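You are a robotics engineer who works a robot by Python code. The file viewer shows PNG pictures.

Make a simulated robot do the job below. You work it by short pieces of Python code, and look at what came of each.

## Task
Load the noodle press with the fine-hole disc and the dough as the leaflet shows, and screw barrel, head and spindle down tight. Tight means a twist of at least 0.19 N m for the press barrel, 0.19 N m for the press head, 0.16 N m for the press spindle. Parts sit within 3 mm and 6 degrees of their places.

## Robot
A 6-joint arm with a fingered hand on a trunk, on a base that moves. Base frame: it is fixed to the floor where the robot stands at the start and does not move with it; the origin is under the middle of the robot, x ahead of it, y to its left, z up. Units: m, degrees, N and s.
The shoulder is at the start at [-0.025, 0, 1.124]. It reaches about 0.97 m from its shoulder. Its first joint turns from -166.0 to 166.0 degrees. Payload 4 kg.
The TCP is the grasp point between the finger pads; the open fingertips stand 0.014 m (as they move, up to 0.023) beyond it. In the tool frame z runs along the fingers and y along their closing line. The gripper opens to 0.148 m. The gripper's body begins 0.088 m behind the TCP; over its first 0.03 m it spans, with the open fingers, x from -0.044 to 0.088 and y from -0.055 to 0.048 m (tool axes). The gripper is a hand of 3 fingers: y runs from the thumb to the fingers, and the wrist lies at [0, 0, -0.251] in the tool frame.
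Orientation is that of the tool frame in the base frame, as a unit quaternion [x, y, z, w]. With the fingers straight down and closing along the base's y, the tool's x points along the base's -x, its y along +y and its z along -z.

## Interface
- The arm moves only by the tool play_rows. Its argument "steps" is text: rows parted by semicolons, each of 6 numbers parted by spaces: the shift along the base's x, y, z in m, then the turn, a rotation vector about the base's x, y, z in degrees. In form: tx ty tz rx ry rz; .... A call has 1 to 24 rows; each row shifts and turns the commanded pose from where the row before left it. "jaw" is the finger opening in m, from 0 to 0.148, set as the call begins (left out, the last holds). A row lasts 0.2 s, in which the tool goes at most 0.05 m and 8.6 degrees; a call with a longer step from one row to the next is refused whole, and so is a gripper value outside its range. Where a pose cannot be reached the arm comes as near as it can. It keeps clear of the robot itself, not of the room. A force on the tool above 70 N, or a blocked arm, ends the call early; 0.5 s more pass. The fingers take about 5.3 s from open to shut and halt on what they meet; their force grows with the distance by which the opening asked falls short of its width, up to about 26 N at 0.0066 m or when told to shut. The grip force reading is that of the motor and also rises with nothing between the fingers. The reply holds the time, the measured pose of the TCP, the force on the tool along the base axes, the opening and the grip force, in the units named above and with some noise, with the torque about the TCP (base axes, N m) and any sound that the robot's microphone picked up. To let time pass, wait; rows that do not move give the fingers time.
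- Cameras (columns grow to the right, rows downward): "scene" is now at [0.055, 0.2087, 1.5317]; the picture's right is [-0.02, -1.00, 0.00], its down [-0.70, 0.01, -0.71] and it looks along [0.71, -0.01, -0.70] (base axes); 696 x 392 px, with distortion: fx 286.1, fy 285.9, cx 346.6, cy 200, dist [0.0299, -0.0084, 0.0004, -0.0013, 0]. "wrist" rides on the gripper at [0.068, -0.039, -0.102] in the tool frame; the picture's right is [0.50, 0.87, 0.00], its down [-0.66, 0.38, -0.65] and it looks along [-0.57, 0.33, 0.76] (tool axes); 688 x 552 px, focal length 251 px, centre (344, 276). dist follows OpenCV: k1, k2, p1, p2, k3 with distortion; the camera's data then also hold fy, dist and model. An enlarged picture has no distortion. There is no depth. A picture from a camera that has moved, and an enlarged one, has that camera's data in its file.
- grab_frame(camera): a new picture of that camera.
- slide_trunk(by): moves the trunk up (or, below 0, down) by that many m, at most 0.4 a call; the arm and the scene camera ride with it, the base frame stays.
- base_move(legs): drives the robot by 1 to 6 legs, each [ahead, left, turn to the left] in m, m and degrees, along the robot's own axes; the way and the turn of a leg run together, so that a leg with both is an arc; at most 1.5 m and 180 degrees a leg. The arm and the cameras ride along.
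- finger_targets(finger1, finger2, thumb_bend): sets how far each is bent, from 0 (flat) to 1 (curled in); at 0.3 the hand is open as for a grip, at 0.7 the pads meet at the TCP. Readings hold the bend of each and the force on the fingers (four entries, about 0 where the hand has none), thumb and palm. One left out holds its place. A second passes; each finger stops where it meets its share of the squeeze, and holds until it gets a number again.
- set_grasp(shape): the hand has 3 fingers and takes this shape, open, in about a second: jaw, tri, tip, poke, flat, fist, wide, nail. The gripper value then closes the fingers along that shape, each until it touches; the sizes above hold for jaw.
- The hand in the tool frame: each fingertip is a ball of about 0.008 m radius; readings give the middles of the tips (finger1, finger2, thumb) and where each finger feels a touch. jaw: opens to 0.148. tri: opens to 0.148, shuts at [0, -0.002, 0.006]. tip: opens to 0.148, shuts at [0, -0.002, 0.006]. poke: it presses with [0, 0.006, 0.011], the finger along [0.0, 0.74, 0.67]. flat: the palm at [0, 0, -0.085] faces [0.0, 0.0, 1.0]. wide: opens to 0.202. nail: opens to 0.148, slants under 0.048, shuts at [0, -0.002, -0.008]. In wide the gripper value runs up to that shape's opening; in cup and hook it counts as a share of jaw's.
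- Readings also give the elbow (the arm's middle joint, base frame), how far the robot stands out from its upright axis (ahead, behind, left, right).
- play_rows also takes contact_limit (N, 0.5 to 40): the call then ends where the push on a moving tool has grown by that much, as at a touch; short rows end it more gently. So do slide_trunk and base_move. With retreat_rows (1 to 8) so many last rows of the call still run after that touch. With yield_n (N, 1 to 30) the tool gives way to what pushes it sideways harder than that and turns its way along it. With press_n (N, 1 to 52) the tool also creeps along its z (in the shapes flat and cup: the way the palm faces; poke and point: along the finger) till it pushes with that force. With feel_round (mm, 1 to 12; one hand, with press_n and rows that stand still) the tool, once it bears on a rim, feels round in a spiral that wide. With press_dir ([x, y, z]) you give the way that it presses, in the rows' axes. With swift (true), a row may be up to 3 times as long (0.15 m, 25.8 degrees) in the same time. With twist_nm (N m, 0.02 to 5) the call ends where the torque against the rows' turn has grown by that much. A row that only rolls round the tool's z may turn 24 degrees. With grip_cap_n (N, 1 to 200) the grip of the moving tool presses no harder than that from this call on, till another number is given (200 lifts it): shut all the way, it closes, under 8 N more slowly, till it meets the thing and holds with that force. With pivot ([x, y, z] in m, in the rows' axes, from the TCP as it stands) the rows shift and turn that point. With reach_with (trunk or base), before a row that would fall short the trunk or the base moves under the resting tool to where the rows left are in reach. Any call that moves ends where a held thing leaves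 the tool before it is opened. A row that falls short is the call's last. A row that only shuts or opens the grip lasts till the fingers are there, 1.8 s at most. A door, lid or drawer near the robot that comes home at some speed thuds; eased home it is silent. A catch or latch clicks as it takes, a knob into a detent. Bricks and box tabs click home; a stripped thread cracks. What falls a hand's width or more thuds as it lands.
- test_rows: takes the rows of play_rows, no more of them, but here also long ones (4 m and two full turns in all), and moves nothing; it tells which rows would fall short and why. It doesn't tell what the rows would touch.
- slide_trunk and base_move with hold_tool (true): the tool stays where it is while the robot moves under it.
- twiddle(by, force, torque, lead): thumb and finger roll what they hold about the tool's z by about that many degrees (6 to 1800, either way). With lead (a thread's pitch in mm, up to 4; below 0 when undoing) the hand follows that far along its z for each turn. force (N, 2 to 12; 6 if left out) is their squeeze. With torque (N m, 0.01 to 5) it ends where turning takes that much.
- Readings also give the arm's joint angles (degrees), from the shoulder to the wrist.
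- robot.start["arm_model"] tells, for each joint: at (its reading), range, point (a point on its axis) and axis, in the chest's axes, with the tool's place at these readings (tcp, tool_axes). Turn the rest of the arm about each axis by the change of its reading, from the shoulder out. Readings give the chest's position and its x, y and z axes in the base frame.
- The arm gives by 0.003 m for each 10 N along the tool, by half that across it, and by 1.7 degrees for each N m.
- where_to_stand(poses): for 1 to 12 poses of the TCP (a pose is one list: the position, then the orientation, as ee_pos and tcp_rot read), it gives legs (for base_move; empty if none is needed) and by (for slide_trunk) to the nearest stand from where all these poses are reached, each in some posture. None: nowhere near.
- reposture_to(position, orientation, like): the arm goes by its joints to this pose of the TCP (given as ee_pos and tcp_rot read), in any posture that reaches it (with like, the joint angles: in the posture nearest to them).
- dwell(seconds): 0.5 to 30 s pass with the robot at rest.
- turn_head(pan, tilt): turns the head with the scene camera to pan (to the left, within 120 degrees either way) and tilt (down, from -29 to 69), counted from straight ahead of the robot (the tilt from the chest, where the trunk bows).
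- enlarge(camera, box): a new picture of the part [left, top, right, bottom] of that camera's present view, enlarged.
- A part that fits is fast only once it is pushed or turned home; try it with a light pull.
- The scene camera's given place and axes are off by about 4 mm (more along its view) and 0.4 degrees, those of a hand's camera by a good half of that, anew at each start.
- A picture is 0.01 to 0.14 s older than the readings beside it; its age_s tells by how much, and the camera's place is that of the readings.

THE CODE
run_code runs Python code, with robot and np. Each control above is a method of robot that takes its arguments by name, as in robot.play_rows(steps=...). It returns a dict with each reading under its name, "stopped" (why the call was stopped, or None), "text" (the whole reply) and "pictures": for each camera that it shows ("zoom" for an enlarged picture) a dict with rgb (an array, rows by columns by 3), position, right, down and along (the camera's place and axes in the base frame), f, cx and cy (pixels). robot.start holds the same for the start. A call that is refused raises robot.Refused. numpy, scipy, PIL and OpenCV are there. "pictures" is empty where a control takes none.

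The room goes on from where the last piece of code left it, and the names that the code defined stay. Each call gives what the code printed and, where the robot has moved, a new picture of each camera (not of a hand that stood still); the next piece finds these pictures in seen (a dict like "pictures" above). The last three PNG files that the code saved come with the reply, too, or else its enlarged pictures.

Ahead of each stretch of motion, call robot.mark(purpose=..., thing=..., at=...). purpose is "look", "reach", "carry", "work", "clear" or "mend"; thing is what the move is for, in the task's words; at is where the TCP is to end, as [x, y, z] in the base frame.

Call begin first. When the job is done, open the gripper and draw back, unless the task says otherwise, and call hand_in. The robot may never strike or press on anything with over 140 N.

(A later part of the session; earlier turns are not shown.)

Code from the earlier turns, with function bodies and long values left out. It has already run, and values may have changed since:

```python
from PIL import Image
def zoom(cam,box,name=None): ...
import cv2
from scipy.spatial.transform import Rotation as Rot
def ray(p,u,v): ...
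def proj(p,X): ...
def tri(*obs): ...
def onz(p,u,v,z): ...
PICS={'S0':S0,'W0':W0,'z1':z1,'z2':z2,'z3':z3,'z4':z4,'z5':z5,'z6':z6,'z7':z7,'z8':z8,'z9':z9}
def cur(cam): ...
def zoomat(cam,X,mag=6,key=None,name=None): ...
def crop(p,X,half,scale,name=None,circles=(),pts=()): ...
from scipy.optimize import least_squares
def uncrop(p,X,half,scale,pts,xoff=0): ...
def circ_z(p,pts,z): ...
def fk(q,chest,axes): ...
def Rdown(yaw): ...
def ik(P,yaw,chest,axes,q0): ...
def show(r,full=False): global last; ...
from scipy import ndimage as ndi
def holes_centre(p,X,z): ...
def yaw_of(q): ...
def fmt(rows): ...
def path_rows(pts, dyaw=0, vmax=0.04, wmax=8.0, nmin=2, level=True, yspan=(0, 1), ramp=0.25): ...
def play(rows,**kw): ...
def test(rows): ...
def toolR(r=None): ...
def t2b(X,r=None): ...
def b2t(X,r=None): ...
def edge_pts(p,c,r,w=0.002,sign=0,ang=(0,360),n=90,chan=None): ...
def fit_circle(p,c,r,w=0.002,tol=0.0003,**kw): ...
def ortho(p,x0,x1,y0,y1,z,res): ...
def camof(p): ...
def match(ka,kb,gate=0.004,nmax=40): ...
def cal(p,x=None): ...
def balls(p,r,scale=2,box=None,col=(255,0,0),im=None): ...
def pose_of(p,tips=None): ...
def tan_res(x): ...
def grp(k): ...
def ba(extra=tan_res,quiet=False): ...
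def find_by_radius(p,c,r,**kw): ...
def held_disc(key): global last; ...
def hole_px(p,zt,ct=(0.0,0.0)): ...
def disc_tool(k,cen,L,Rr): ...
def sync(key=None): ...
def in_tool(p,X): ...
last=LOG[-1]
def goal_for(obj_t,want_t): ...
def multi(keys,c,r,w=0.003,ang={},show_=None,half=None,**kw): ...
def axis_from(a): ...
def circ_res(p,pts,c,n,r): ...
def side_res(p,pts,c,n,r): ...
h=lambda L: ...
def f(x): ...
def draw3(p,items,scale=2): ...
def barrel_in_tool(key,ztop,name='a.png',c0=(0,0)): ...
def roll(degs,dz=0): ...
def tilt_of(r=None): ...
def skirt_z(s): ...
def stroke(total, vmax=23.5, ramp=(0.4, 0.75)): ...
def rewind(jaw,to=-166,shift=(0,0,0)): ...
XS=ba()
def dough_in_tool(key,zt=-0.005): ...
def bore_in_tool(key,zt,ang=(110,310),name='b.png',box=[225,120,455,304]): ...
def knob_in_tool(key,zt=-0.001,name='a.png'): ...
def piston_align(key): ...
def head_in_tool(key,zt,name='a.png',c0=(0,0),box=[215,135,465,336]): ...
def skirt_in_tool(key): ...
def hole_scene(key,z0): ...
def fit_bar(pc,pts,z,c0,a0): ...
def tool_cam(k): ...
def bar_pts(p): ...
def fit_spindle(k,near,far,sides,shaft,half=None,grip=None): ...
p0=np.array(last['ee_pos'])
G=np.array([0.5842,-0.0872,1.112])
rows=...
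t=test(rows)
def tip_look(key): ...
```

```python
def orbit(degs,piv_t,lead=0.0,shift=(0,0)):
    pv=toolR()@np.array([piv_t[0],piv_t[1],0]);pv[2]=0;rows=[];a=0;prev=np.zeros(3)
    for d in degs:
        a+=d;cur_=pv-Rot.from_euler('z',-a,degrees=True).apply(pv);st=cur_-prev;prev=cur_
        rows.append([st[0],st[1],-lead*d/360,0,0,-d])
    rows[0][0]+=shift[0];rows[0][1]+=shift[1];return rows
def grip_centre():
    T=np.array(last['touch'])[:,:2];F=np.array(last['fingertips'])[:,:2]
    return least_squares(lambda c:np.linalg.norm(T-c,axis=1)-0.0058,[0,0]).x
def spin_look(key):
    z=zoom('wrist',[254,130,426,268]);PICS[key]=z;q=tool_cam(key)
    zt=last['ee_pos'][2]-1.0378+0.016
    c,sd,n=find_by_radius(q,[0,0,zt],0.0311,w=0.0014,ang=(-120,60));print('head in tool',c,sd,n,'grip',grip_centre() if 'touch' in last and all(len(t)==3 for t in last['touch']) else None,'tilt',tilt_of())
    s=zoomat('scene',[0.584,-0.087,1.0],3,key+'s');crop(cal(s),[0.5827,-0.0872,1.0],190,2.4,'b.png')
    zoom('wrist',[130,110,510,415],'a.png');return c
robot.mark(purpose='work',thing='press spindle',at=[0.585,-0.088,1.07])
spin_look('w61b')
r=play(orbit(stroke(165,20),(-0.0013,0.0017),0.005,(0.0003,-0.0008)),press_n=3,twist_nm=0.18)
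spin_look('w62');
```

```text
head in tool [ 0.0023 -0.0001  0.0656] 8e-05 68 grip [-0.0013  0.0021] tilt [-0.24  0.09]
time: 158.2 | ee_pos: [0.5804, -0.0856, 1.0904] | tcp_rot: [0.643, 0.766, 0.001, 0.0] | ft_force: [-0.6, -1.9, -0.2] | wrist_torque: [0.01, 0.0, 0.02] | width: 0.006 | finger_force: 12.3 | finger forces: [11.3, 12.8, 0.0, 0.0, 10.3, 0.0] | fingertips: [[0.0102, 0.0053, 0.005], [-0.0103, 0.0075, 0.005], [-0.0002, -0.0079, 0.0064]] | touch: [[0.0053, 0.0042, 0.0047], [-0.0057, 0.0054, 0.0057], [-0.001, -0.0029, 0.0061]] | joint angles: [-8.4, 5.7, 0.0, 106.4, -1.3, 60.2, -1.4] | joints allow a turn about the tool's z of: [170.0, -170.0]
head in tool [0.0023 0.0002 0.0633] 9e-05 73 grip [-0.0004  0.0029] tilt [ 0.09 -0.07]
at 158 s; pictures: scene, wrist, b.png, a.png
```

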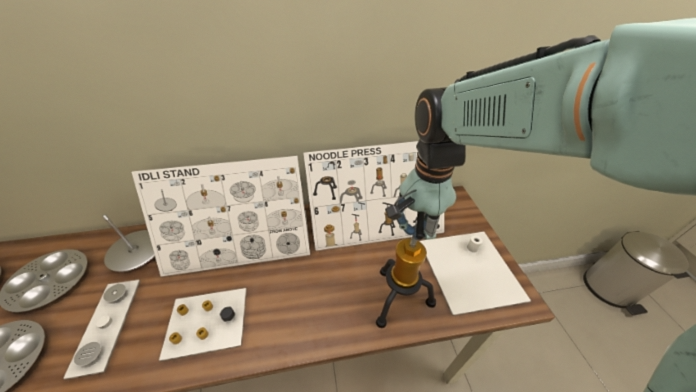

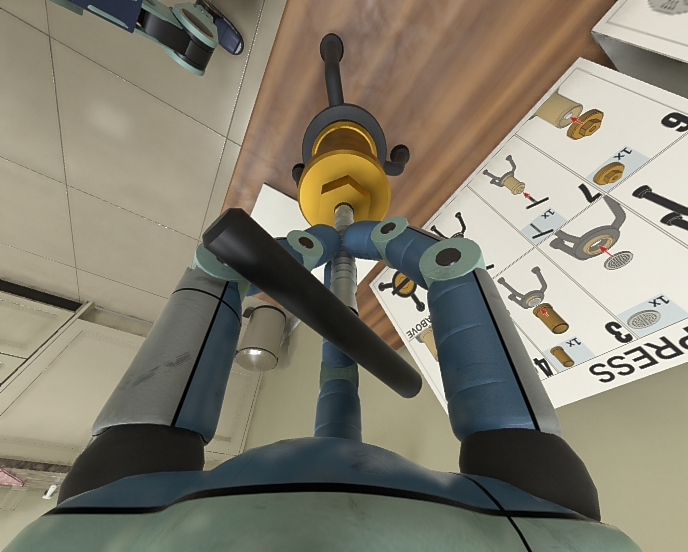

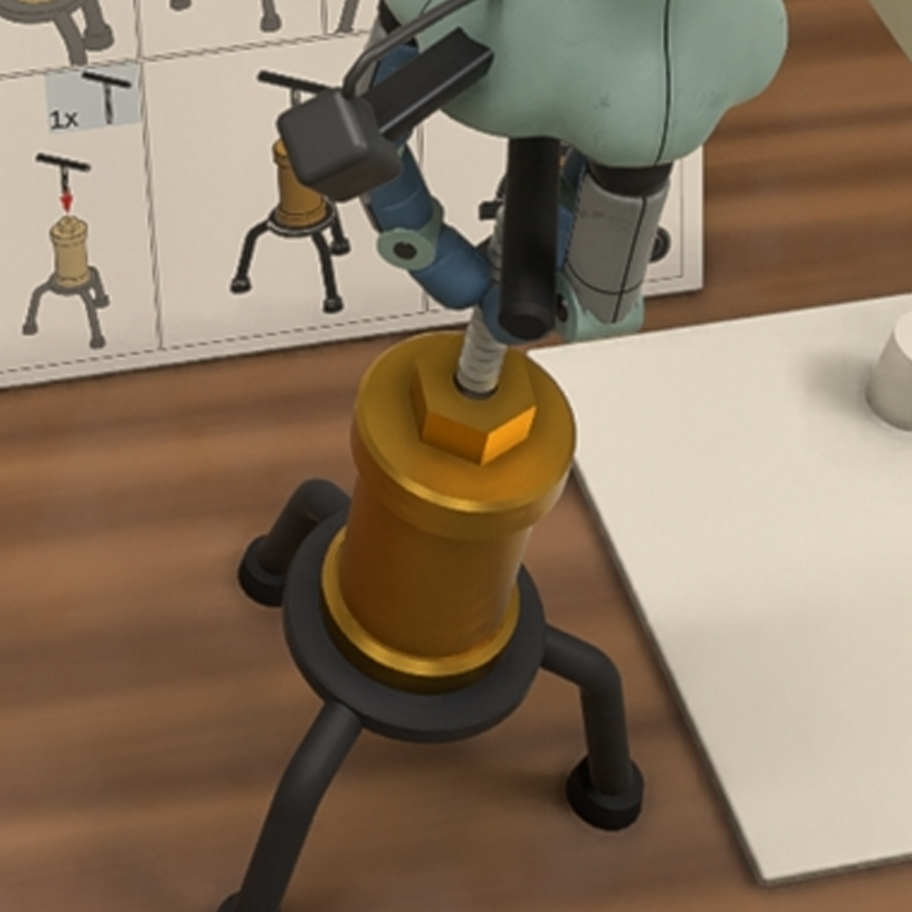

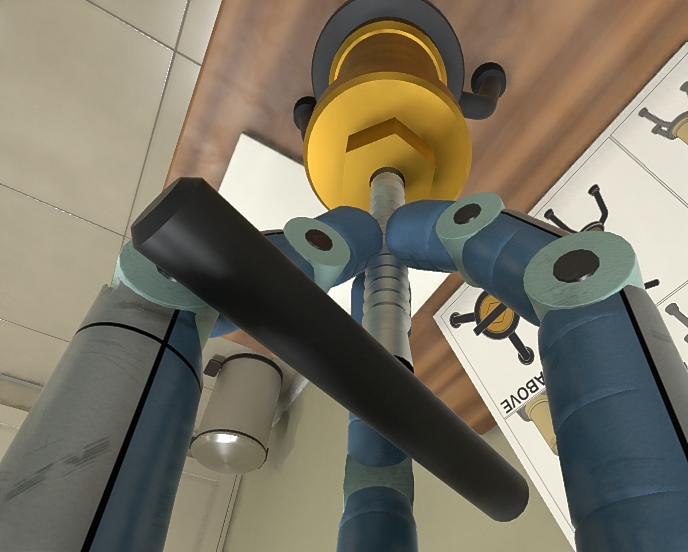

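```python
r=play(orbit(stroke(166-last['joint angles'][6],21),(-0.0008,0.002),0.005,(0.0003,-0.0004)),press_n=3,twist_nm=0.18)
spin_look('w63');PICS['w63b']=zoom('wrist',[130,110,510,415])
s=zoom('scene',[330,190,446,255]);PICS['s63_leaf']=s
Image.fromarray(cv2.resize(s['rgb'][20:380,200:480],None,fx=3.5,fy=3.5,interpolation=cv2.INTER_CUBIC)).save('c.png')
```

```text
time: 160.7 | ee_pos: [0.5862, -0.0861, 1.088] | tcp_rot: [0.832, -0.554, 0.0, 0.0] | ft_force: [0.4, -1.3, -0.3] | wrist_torque: [-0.04, 0.0, 0.03] | width: 0.0057 | finger_force: 11.2 | finger forces: [11.9, 12.3, 0.1, 0.0, 10.2, 0.0] | fingertips: [[0.0102, 0.0053, 0.005], [-0.0106, 0.0062, 0.0051], [-0.0002, -0.0079, 0.0064]] | touch: [[0.0048, 0.004, 0.0053], [-0.0056, 0.0049, 0.005], [-0.0018, -0.0036, 0.0061]] | joint angles: [-8.2, 6.7, 0.0, 105.5, -1.2, 60.2, 165.5] | joints allow a turn about the tool's z of: [0.0, -330.0]
head in tool [0.0026 0.0004 0.0611] 8e-05 73 grip [-0.0006  0.002 ] tilt [-0. -0.]
at 161 s; pictures: scene, wrist, b.png, a.png, c.png
```

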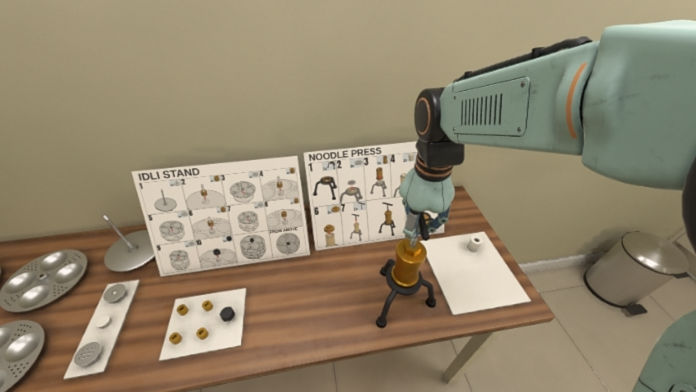

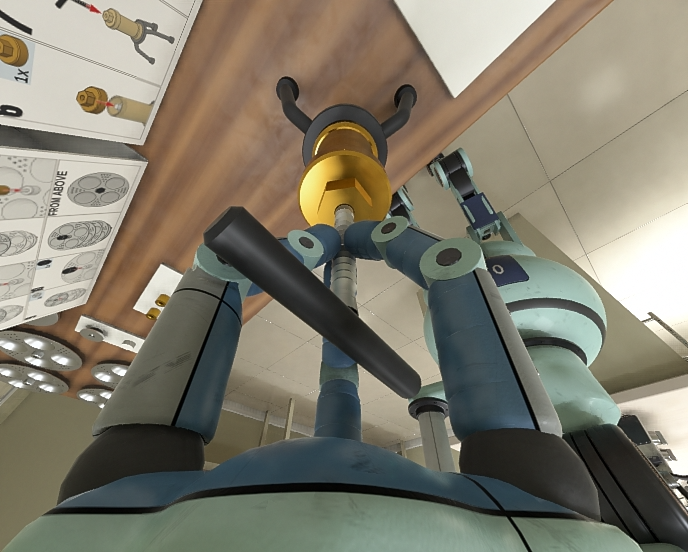

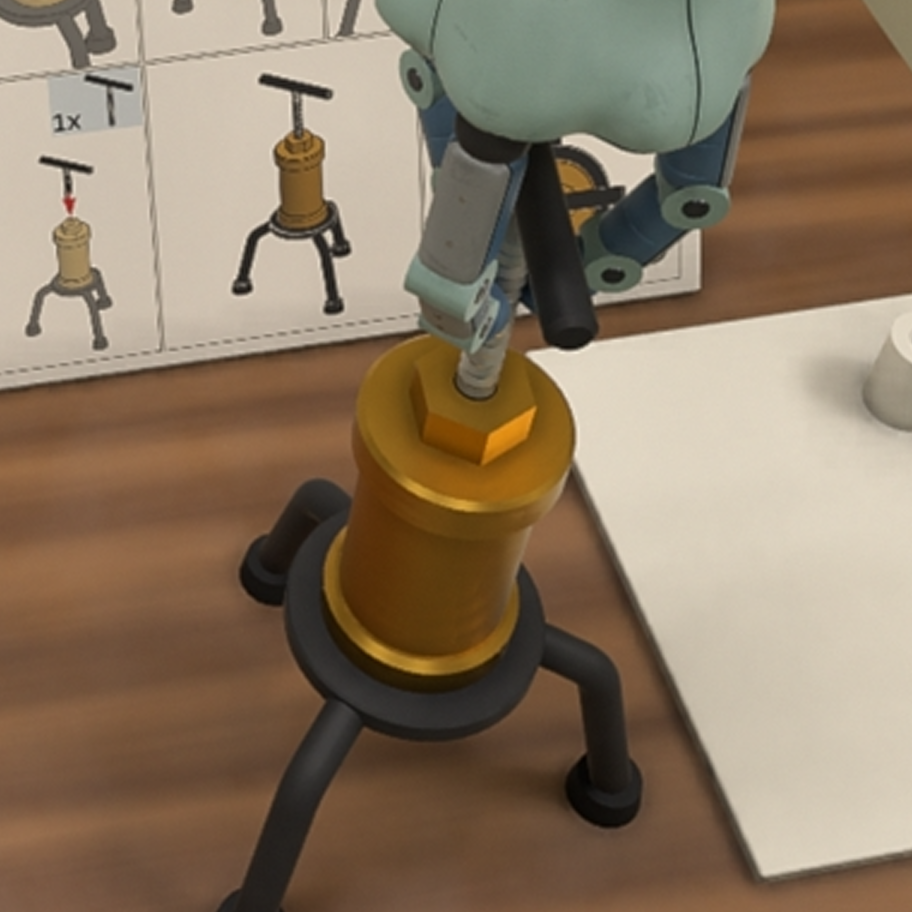

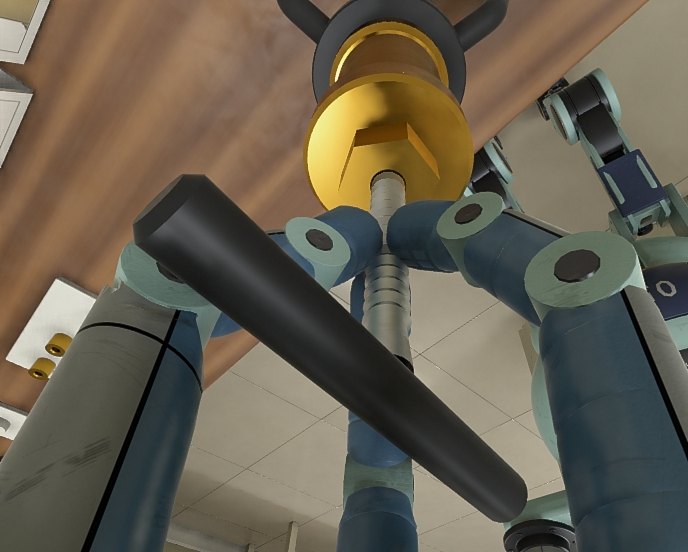

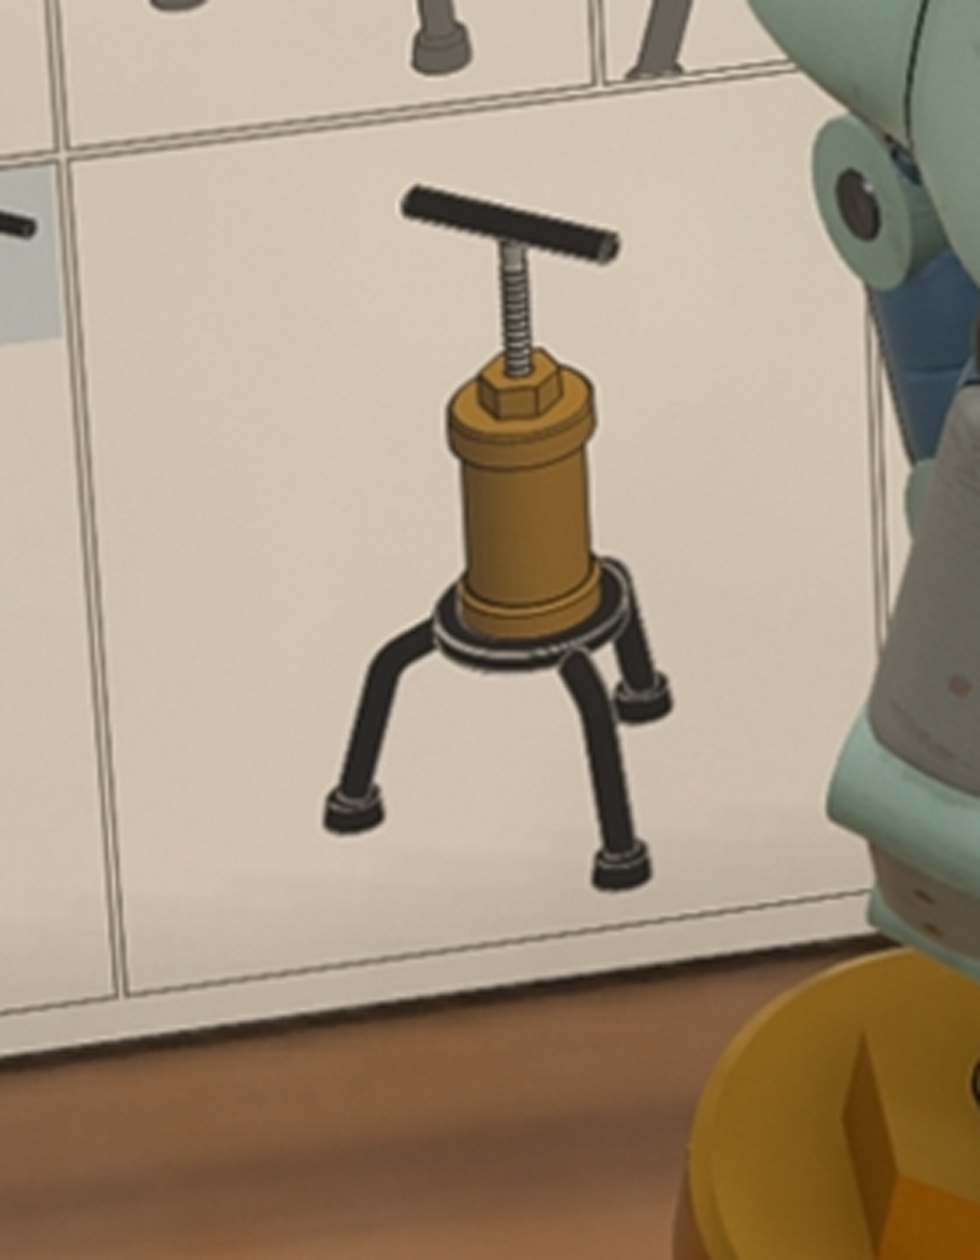

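```python
LP=np.array([v for n_,v in XS.items() if n_.startswith('_z1z2')]+[[0.9499,-0.2448,1.0663],[0.805,-0.272,0.803],[0.7715,-0.0536,0.803]])
cL=LP.mean(0);nL=np.linalg.svd(LP-cL)[2][2];e1=np.cross([0,0,1],nL);e1/=np.linalg.norm(e1);e1*=-np.sign(e1[1]);e2=np.cross(nL,e1);e2*=-np.sign(e2[2]);print(nL,np.std((LP-cL)@nL))
sc=cal('s63_leaf');o,d=ray(sc,200+520/3.5,20+410/3.5);C0=o+d*((cL-o)@nL)/(d@nL)
def rect(p):
    a,b=np.meshgrid((np.arange(500)-250)*0.00007,(np.arange(1100)-550)*0.00007);q=proj(p,C0+a.reshape(-1,1)*e1+b.reshape(-1,1)*e2).astype(np.float32)
    return cv2.remap(np.ascontiguousarray(p['rgb']),q[:,0].reshape(a.shape),q[:,1].reshape(a.shape),cv2.INTER_CUBIC).astype(float)
ims=[rect(cal(zoom('scene',[330+i,185+i,446+i,250+i]))) for i in range(4)]
Image.fromarray(np.hstack([np.mean(ims,0),rect(cal('z2'))]).clip(0,255).astype(np.uint8)).save('a.png')
x63=fit_spindle('w63b',[(268,494),(411,350)],[(982,1038),(1049,978)],[(500,684),(580,510)],[(740,375,0.0058),(808,375,0.0058)],grip=np.array([-0.0006,0.002]))
print('bar over head',last['ee_pos'][2]-x63[4]-1.0376,'azimuth',(yaw_of(last['tcp_rot'])+180-x63[5])%180)
z=zoom('wrist',[284,150,399,242]);PICS['w63c']=z;q=tool_cam('w63c');print(find_by_radius(q,[0,0.002,0.051],0.0065,w=0.0012,sign=1,ang=(-110,50)))
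Image.fromarray(z['rgb']).save('b.png')
```

```text
[-0.8522 -0.1598  0.4983] 0.004332828251087789
[  0.0003   0.0023   0.001   -0.0233  -0.0438 -64.7044   0.0536   0.0066] [ 0.06  0.16 -0.9  -0.59  0.67  0.4  -0.02  0.14  0.57 -0.7   0.06  0.21
 -0.21  0.32  0.46  0.16]
bar over head 0.09423131823644182 azimuth 177.38781910880368
(array([-0.0011,  0.0028,  0.0522]), 2e-05, 90)
at 161 s; pictures: a.png, b.png
```

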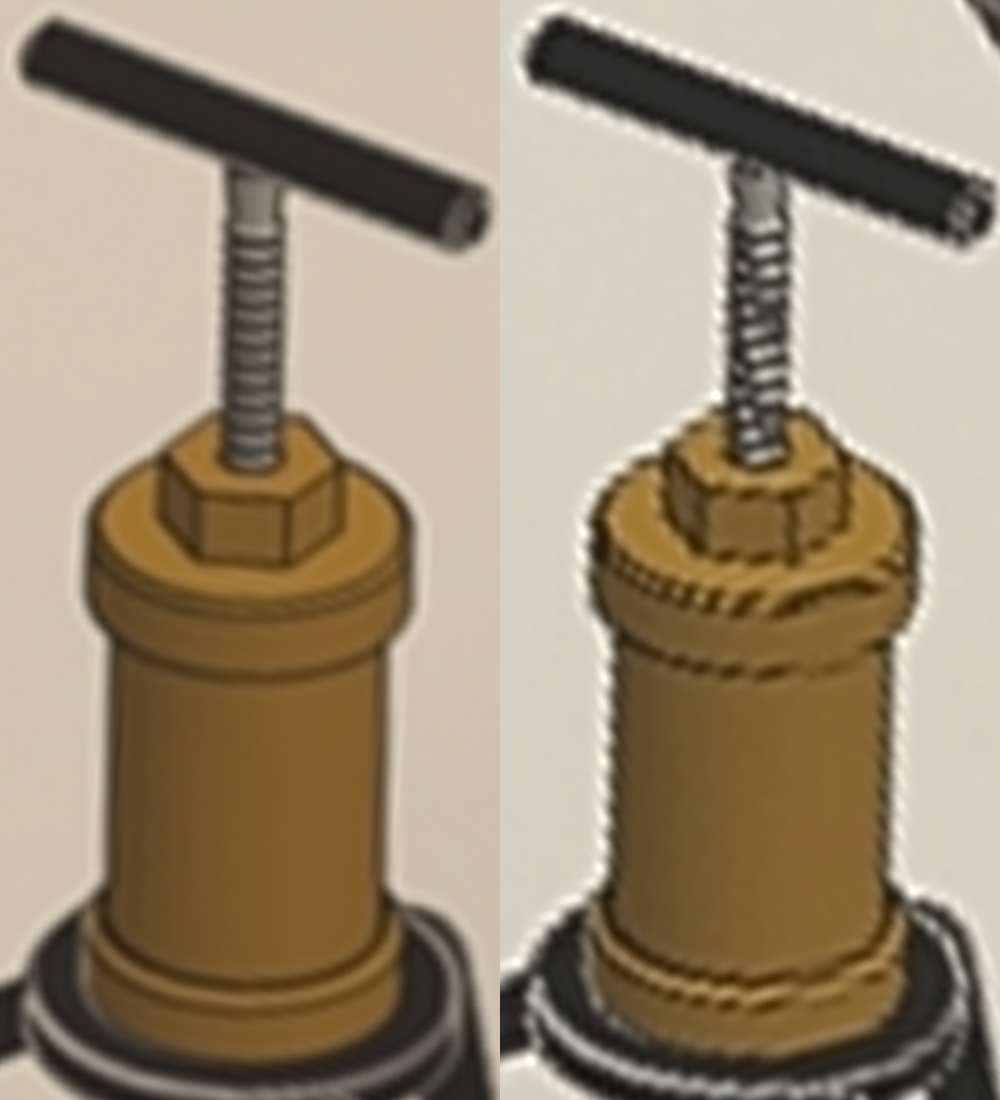

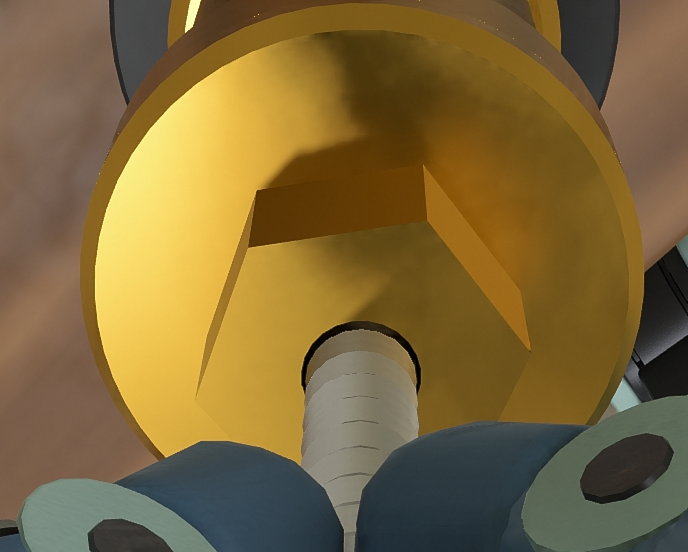

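```python
AXE=np.array([0.5839,-0.0868])
p0=np.array(last['ee_pos']);d=AXE-p0[:2]
rows=[[0]*6]*2+[[d[0]/7,d[1]/7,0,0,0,6/7]]*7+[[0,0,a,0,0,0] for a in (0.004,0.011,0.017,0.018,0.015,0.008)]
r=play(rows,jaw=0.066)
z=zoom('wrist',[190,110,490,351]);PICS['w64']=z
Image.fromarray(cv2.resize(z['rgb'],None,fx=2,fy=2,interpolation=cv2.INTER_CUBIC)).save('a.png')
def bar_scene(key,zb,name='b.png'):
    s=zoomat('scene',[0.584,-0.087,1.10],4,key);sc=cal(s);im=s['rgb'].astype(float);g=ndi.gaussian_filter(((im.max(2)<70)&(im[...,2]-im[...,0]<6)).astype(float),1.5)
    best=[]
    for a in np.arange(0,180,1.0):
        u=np.array([np.cos(np.radians(a)),np.sin(np.radians(a)),0]);nn=np.array([-u[1],u[0],0])
        P=np.vstack([np.array([0.5827,-0.0872,zb])+np.linspace(-0.053,0.053,40)[:,None]*u+o for o in (0*nn,0.006*nn,-0.006*nn,[0,0,0.006],[0,0,-0.006])])
        q=proj(sc,P);best.append((ndi.map_coordinates(g,[q[:,1],q[:,0]],order=1).mean(),a))
    sc_,a=max(best);u=np.array([np.cos(np.radians(a)),np.sin(np.radians(a)),0]);print('bar azimuth',a,round(sc_,2))
    crop(sc,[0.5827,-0.0872,1.10],170,2.6,name,pts=[np.array([0.5827,-0.0872,zb])+k_*u for k_ in (-0.055,0,0.055)]);return a
bar_scene('s64',1.132)
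```

```text
time: 165.0 | ee_pos: [0.5831, -0.0858, 1.1612] | tcp_rot: [0.859, -0.512, 0.001, 0.0] | ft_force: [-0.3, -0.2, -0.9] | wrist_torque: [0.02, -0.01, -0.03] | width: 0.0658 | finger_force: 0.1 | finger forces: [0.0, 0.1, 0.1, 0.0, 0.1, 0.1] | fingertips: [[0.0349, 0.0203, 0.0068], [-0.0354, 0.0212, 0.0063], [-0.0003, -0.0409, 0.0069]] | joint angles: [-8.4, 2.9, 0.0, 98.1, -1.1, 71.4, 159.9] | joints allow a turn about the tool's z of: [10.0, -330.0]
bar azimuth 178.0 0.49
at 165 s; pictures: scene, wrist, a.png, b.png
```

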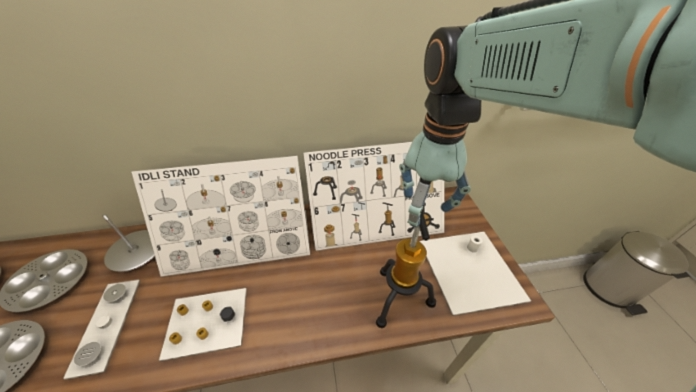

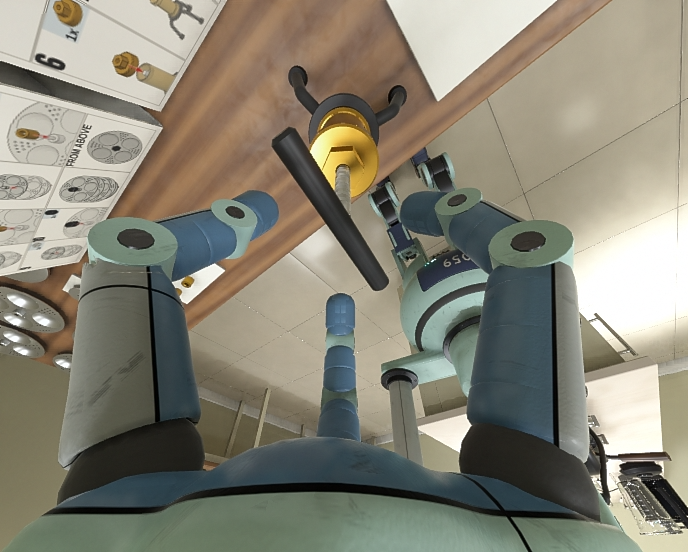

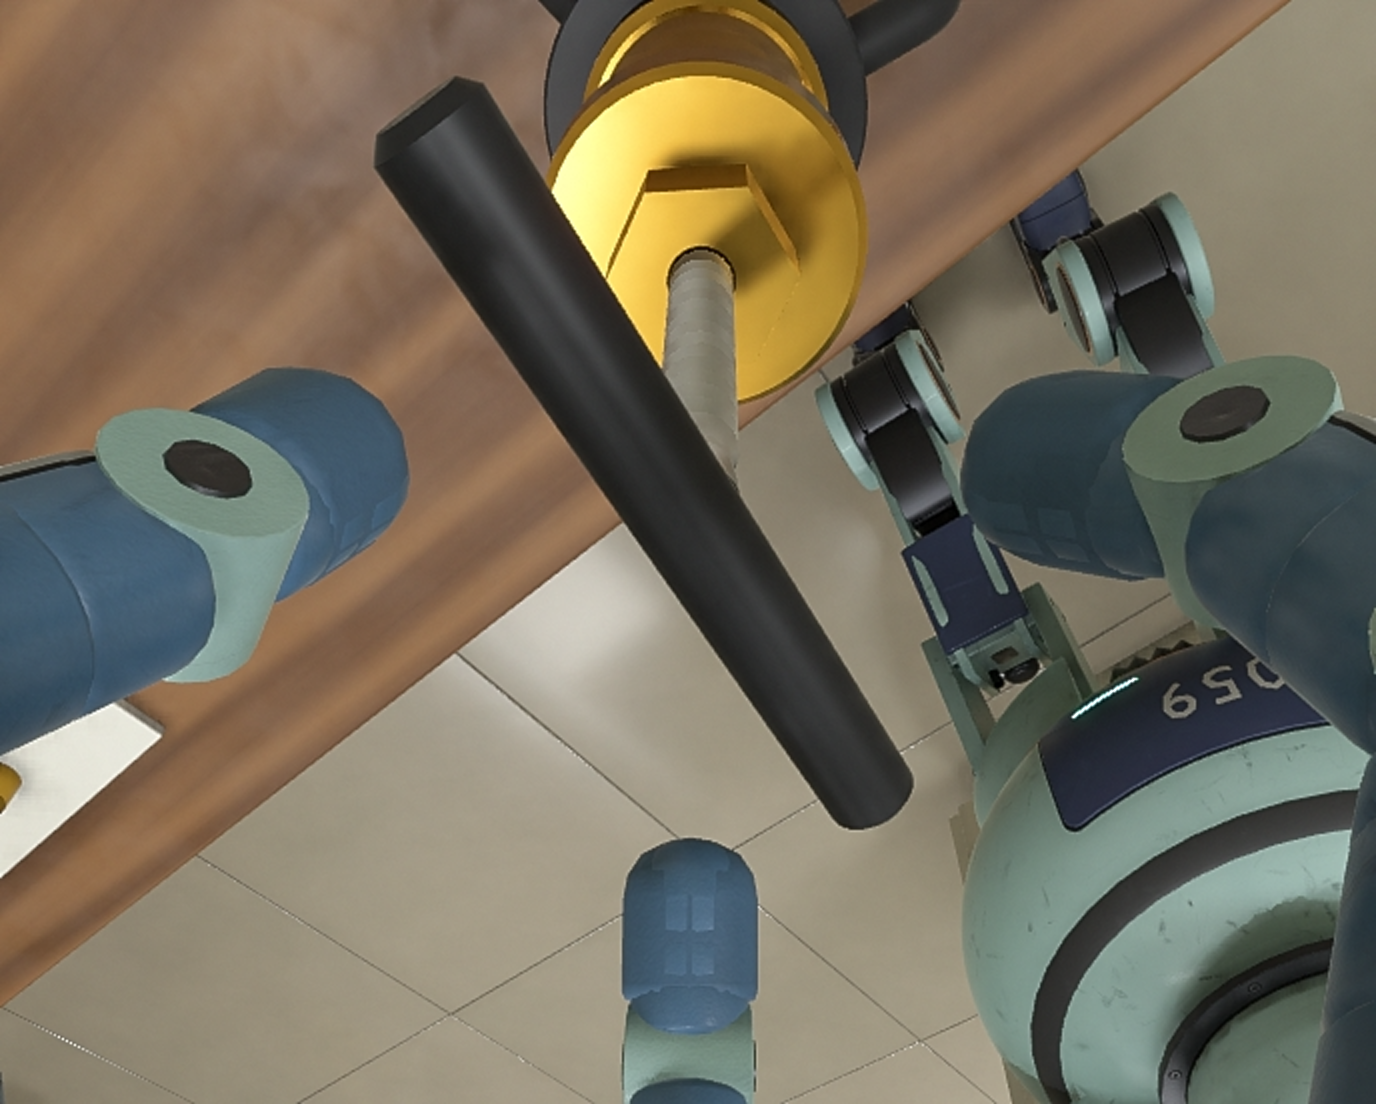

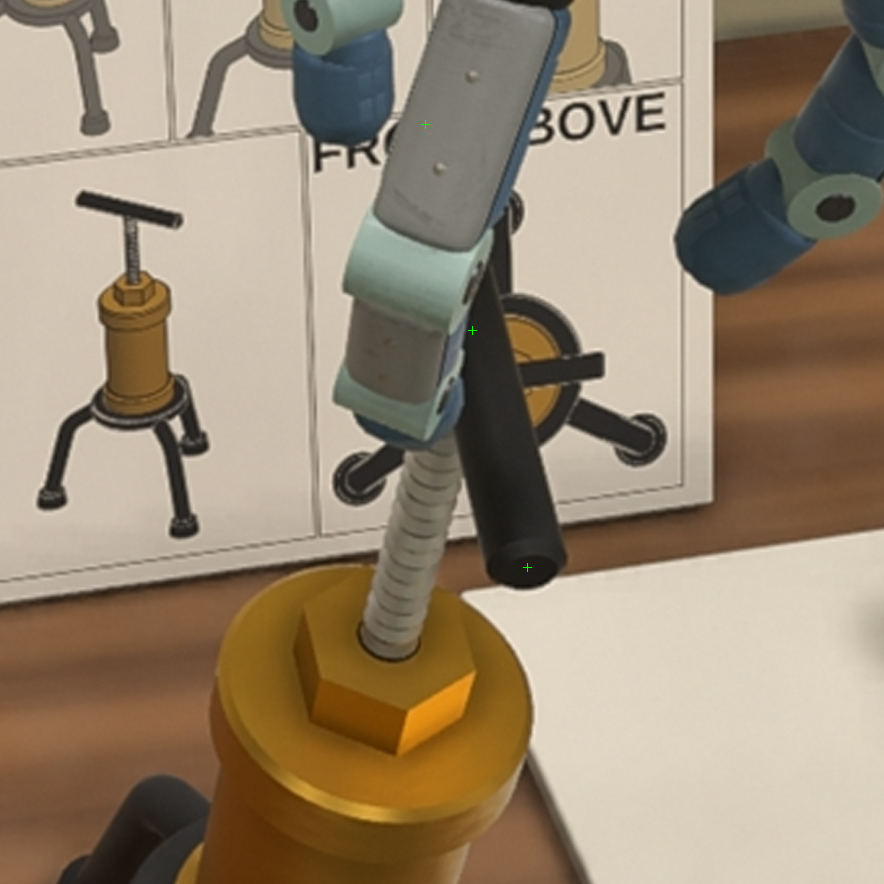

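```python
RC=0.043
def cpos(a): return AXE+RC*np.array([np.cos(np.radians(a)),np.sin(np.radians(a))])
def crank_rows(a0,total,vmax,z_lead=0.005):
    rows=[];a=a0
    for d in stroke(total,vmax,ramp=(0.25,0.5,0.75)):
        st=cpos(a-d)-cpos(a);a-=d;rows.append([st[0],st[1],-z_lead*d/360,0,0,0])
    return rows
p0=np.array(last['ee_pos']);tot=(79-yaw_of(last['tcp_rot']))%360
degs=stroke(-tot);rows=np.array(roll(degs),float);w=np.array(degs)/sum(degs);rows[:,:2]=w[:,None]*(cpos(232)-p0[:2]-[0.0004,-0.0005])
dz=1.135-p0[2];rows=np.vstack([rows,[[0,0,dz*k_,0,0,0] for k_ in (0.3,0.3,0.15)]]);rows[-4,2]=dz*0.18;rows[-5,2]=dz*0.07
robot.mark(purpose='work',thing='press spindle',at=[float(cpos(232-890)[0]),float(cpos(232-890)[1]),1.123])
r=play(rows,jaw=0.005)
assert not r['stopped'] and np.linalg.norm(r['ft_force'])<2.5
rows=crank_rows(232,200,22);t=test(rows);assert t.startswith('every')
r=play(rows);CA=32
bar_scene('s65',1.1292)
```

```text
Traceback (most recent call last):
  File "code89", line 12, in <module>
    r=play(rows,jaw=0.005)
  File "code11", line 22, in play
    r=show(robot.play_rows(steps=fmt(rows[i:i+24]),**kw))
           ~~~~~~~~~~~~~~~^^^^^^^^^^^^^^^^^^^^^^^^^^^^^^
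Refused: row 2 steps farther than a row can; nothing moved
at 165 s; pictures: scene, wrist
```

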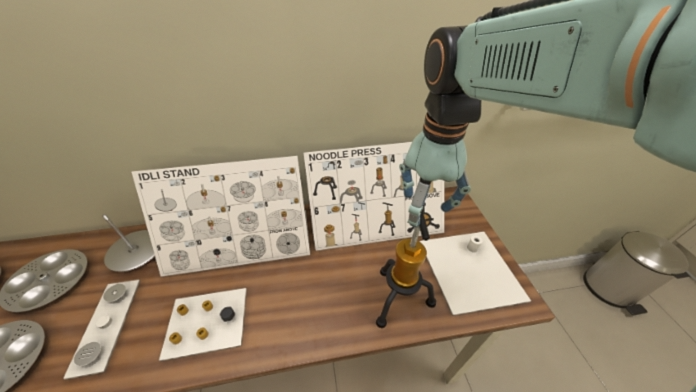

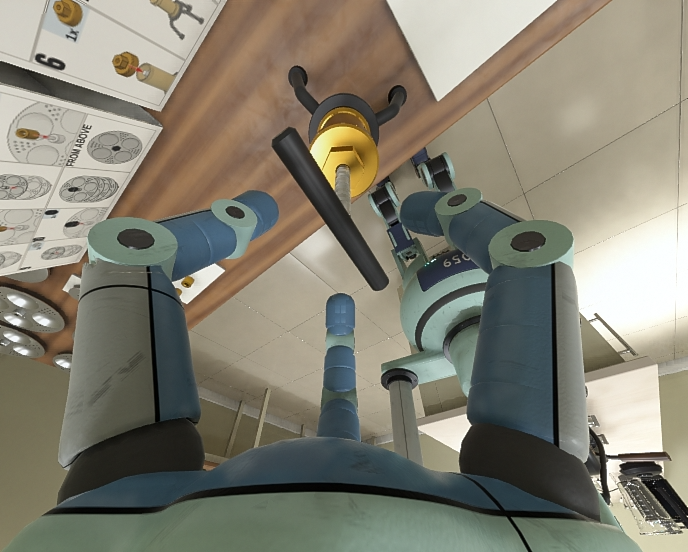

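```python
G=np.r_[cpos(232)-[0.0004,-0.0005],1.135]
mv=path_rows([[G[0],G[1],p0[2]],G],vmax=0.013,level=False);n=len(mv)
mv[:,3:]=0;mv[:,5]=np.r_[[8.4]*(n-2),5,2]
rest=tot-mv[:,5].sum();w=np.array([0.4,0.75]+[1]*int(np.ceil(rest/23.5-1.85))+[0.7])
rows=np.vstack([roll(-w/w.sum()*rest),mv]);print(len(rows),(p0+np.cumsum(mv[:,:3],0)).round(3))
r=play(rows,jaw=0.005)
assert not r['stopped'] and np.linalg.norm(r['ft_force'])<2.5
rows=crank_rows(232,200,22);t=test(rows);assert t.startswith('every')
r=play(rows);CA=32
bar_scene('s65',1.1292)
```

```text
20 [[ 0.581 -0.089  1.161]
 [ 0.574 -0.098  1.16 ]
 [ 0.566 -0.108  1.157]
 [ 0.56  -0.116  1.15 ]
 [ 0.557 -0.12   1.139]
 [ 0.557 -0.12   1.135]]
time: 169.4 | ee_pos: [0.5575, -0.1215, 1.1341] | tcp_rot: [-0.639, 0.769, 0.0, -0.003] | ft_force: [-0.2, 0.5, -0.2] | wrist_torque: [0.0, 0.03, 0.0] | width: 0.0047 | finger_force: 0.0 | finger forces: [0.1, 0.1, 0.1, 0.0, 0.0, 0.0] | fingertips: [[0.0093, 0.0051, 0.0064], [-0.0093, 0.0051, 0.0056], [-0.0005, -0.0111, 0.0065]] | joint angles: [-3.6, -0.1, 0.0, 106.4, -0.7, 66.3, -166.0] | joints allow a turn about the tool's z of: [330.0, 0.0]
TEST every row is in reach
fingertips at the last pose, as now bent (base frame): [[0.614, -0.073, 1.126], [0.617, -0.055, 1.126], [0.631, -0.067, 1.126]]
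time: 172.5 | ee_pos: [0.6188, -0.063, 1.1313] | tcp_rot: [-0.637, 0.771, 0.0, -0.002] | ft_force: [-0.8, 2.4, 1.0] | wrist_torque: [0.02, -0.01, -0.03] | width: 0.0046 | finger_force: 0.0 | finger forces: [2.0, 0.0, 0.1, 0.0, 0.0, 0.0] | fingertips: [[0.0079, 0.0056, 0.0056], [-0.0093, 0.0051, 0.0056], [-0.0005, -0.0111, 0.0065]] | touch: [[0.0236, 0.0111, 0.0014], -, -] | joint angles: [-10.7, 10.0, 0.0, 93.2, -1.6, 69.6, -158.5] | joints allow a turn about the tool's z of: [330.0, -10.0]
bar azimuth 173.0 0.71
at 172 s; pictures: scene, wrist, b.png
```

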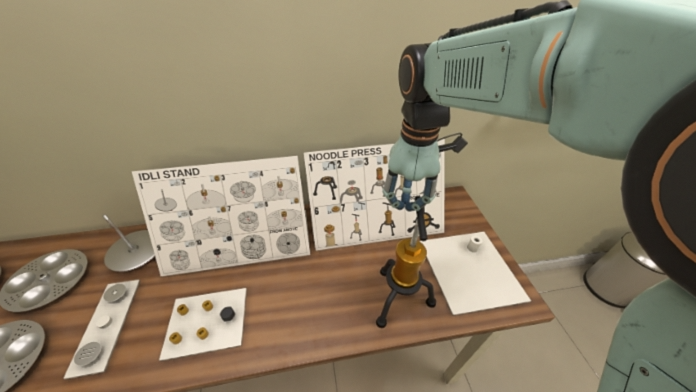

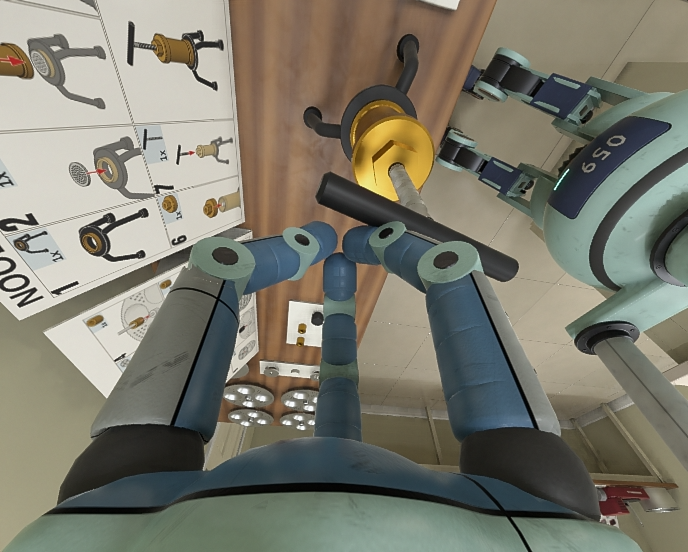

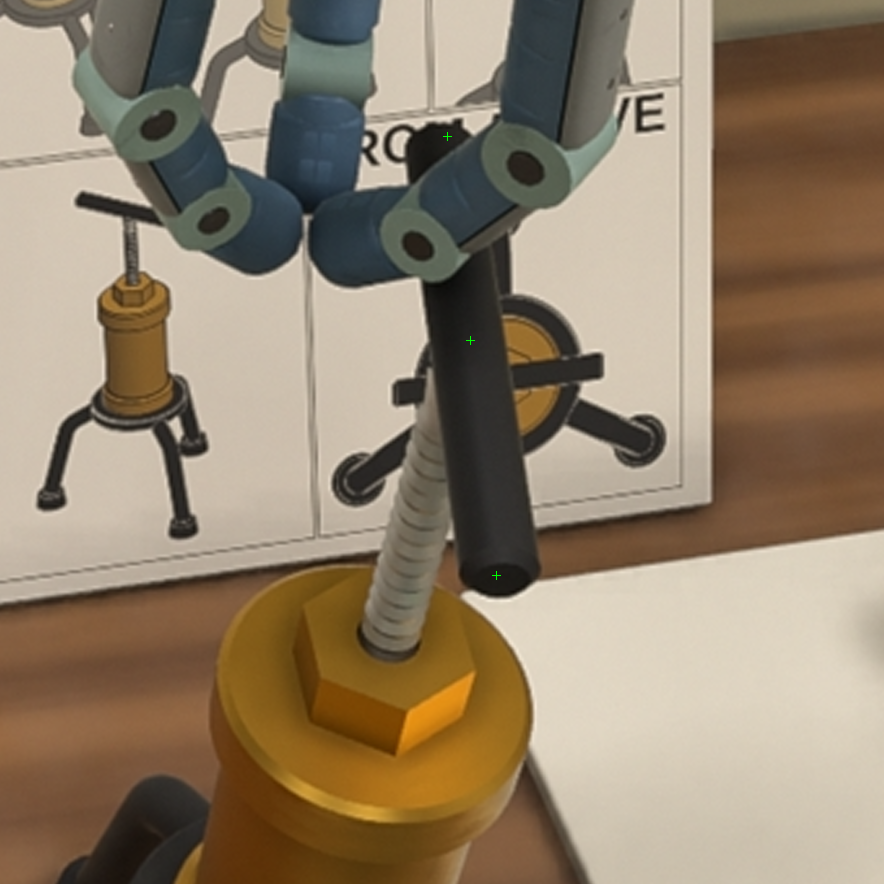

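```python
robot.mark(purpose='work',thing='press spindle',at=[float(cpos(CA-360)[0]),float(cpos(CA-360)[1]),1.1263])
rows=crank_rows(CA,360,30);print(len(rows))
r=play(rows);CA-=360
a=bar_scene('bs10',1.124)
print(last['finger forces'],last['touch'])
```

```text
15
time: 175.9 | ee_pos: [0.619, -0.0648, 1.1273] | tcp_rot: [-0.637, 0.771, 0.001, -0.003] | ft_force: [-1.2, 1.9, 1.7] | wrist_torque: [-0.01, 0.04, -0.05] | width: 0.0046 | finger_force: 0.1 | finger forces: [2.3, 0.0, 0.1, 0.0, 0.0, 0.0] | fingertips: [[0.0073, 0.0061, 0.0063], [-0.0093, 0.0067, 0.0059], [-0.0005, -0.0111, 0.0065]] | touch: [[0.0225, 0.0114, 0.0016], -, -] | joint angles: [-10.6, 10.2, 0.0, 93.8, -1.6, 68.9, -158.6] | joints allow a turn about the tool's z of: [330.0, -10.0]
bar azimuth 171.0 0.7
[2.3, 0.0, 0.1, 0.0, 0.0, 0.0] [[0.0225, 0.0114, 0.0016], None, None]
at 176 s; pictures: scene, wrist, b.png
```

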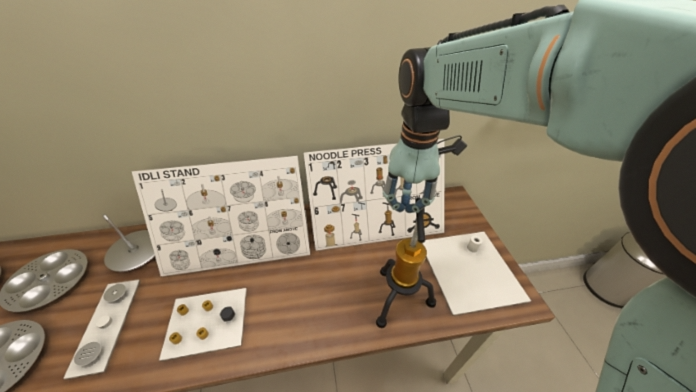

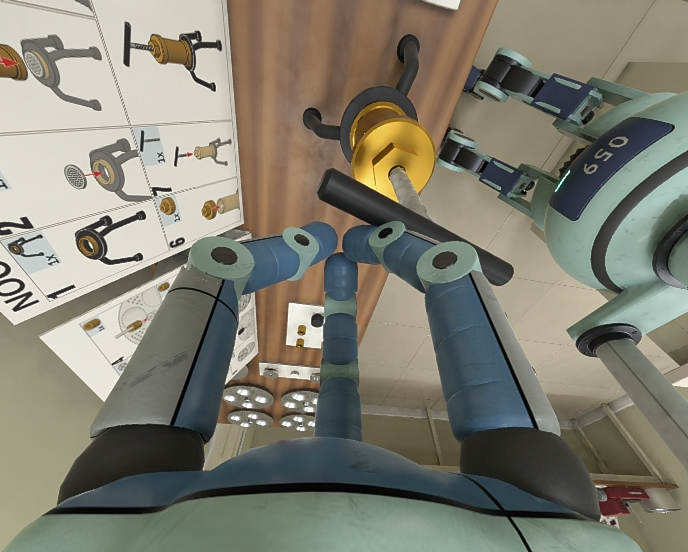

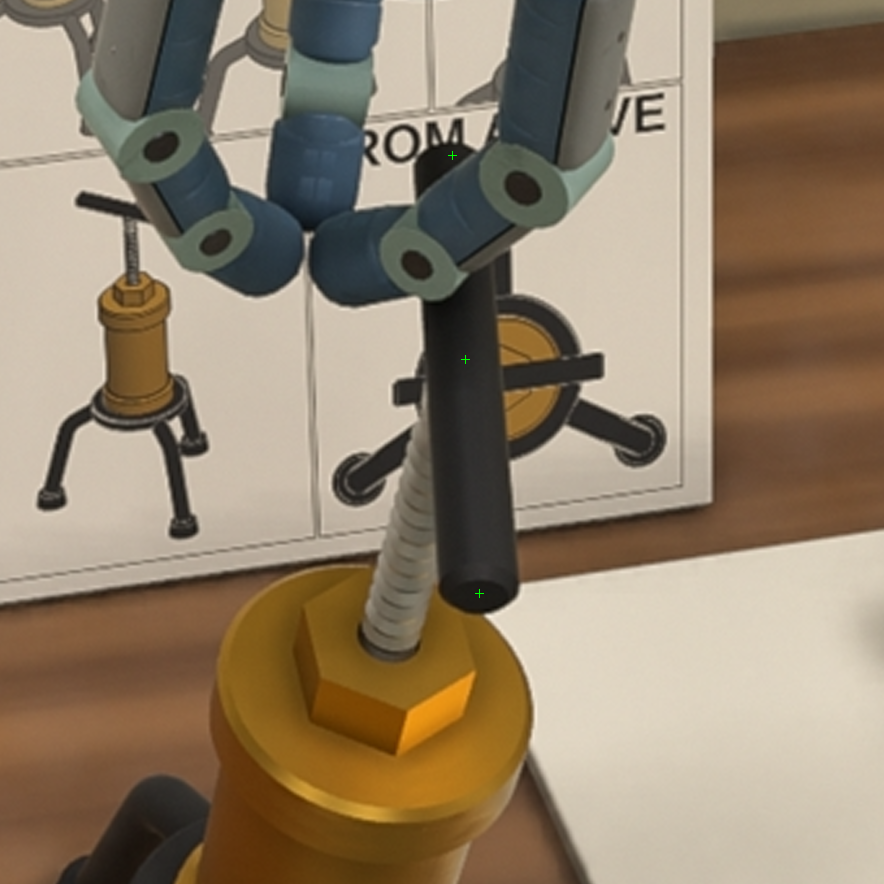

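```python
robot.mark(purpose='work',thing='press spindle',at=[float(cpos(CA-326)[0]),float(cpos(CA-326)[1]),1.1225])
rows=crank_rows(CA,326,30);print(len(rows))
r=play(rows);CA-=326
a=bar_scene('bs11',1.1195)
print(last['finger forces'],last['touch'],CA)
```

```text
14
time: 179.3 | ee_pos: [0.6019, -0.0481, 1.1215] | tcp_rot: [-0.638, 0.77, 0.0, -0.002] | ft_force: [-1.0, 0.1, 0.6] | wrist_torque: [-0.02, -0.01, -0.03] | width: 0.006 | finger_force: 0.0 | finger forces: [0.0, 0.0, 0.1, 0.0, 0.2, 0.0] | fingertips: [[0.0095, 0.0064, 0.0061], [-0.0093, 0.0067, 0.0059], [-0.0001, -0.012, 0.0061]] | touch: [-, -, [0.0072, -0.0217, 0.0005]] | joint angles: [-13.0, 8.3, 0.0, 97.5, -2.0, 67.1, -156.0] | joints allow a turn about the tool's z of: [320.0, -10.0]
bar azimuth 30.0 0.74
[0.0, 0.0, 0.1, 0.0, 0.2, 0.0] [None, None, [0.0072, -0.0217, 0.0005]] -654
at 179 s; pictures: scene, wrist, b.png
```

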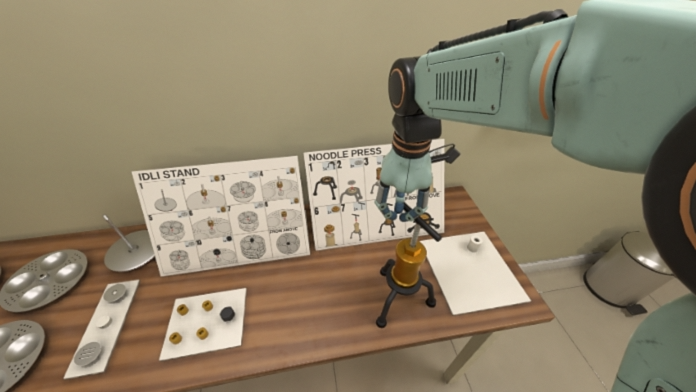

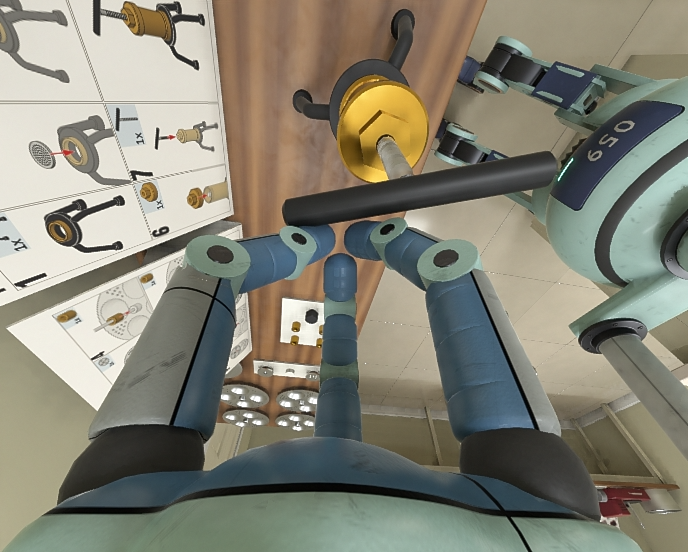

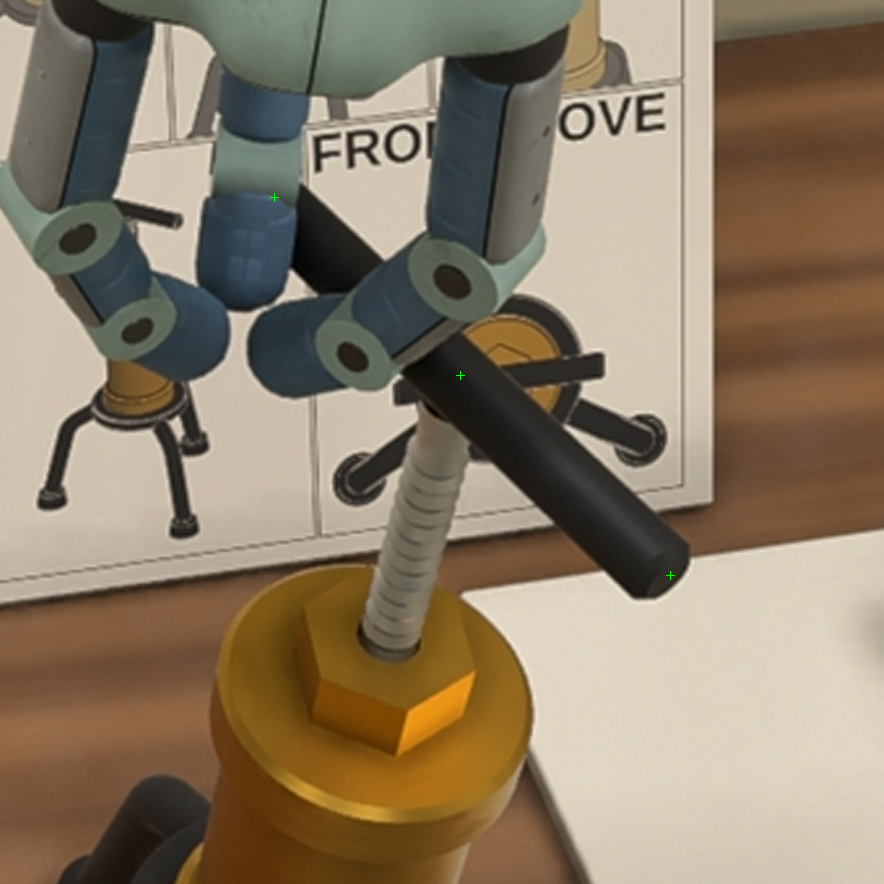

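```python
w=robot.grab_frame(camera='wrist')['pictures']['wrist']
from PIL import Image
Image.fromarray(w['rgb']).resize((1376,1104),Image.LANCZOS).save('w.png')
```

```text
at 179 s; pictures: w.png
```

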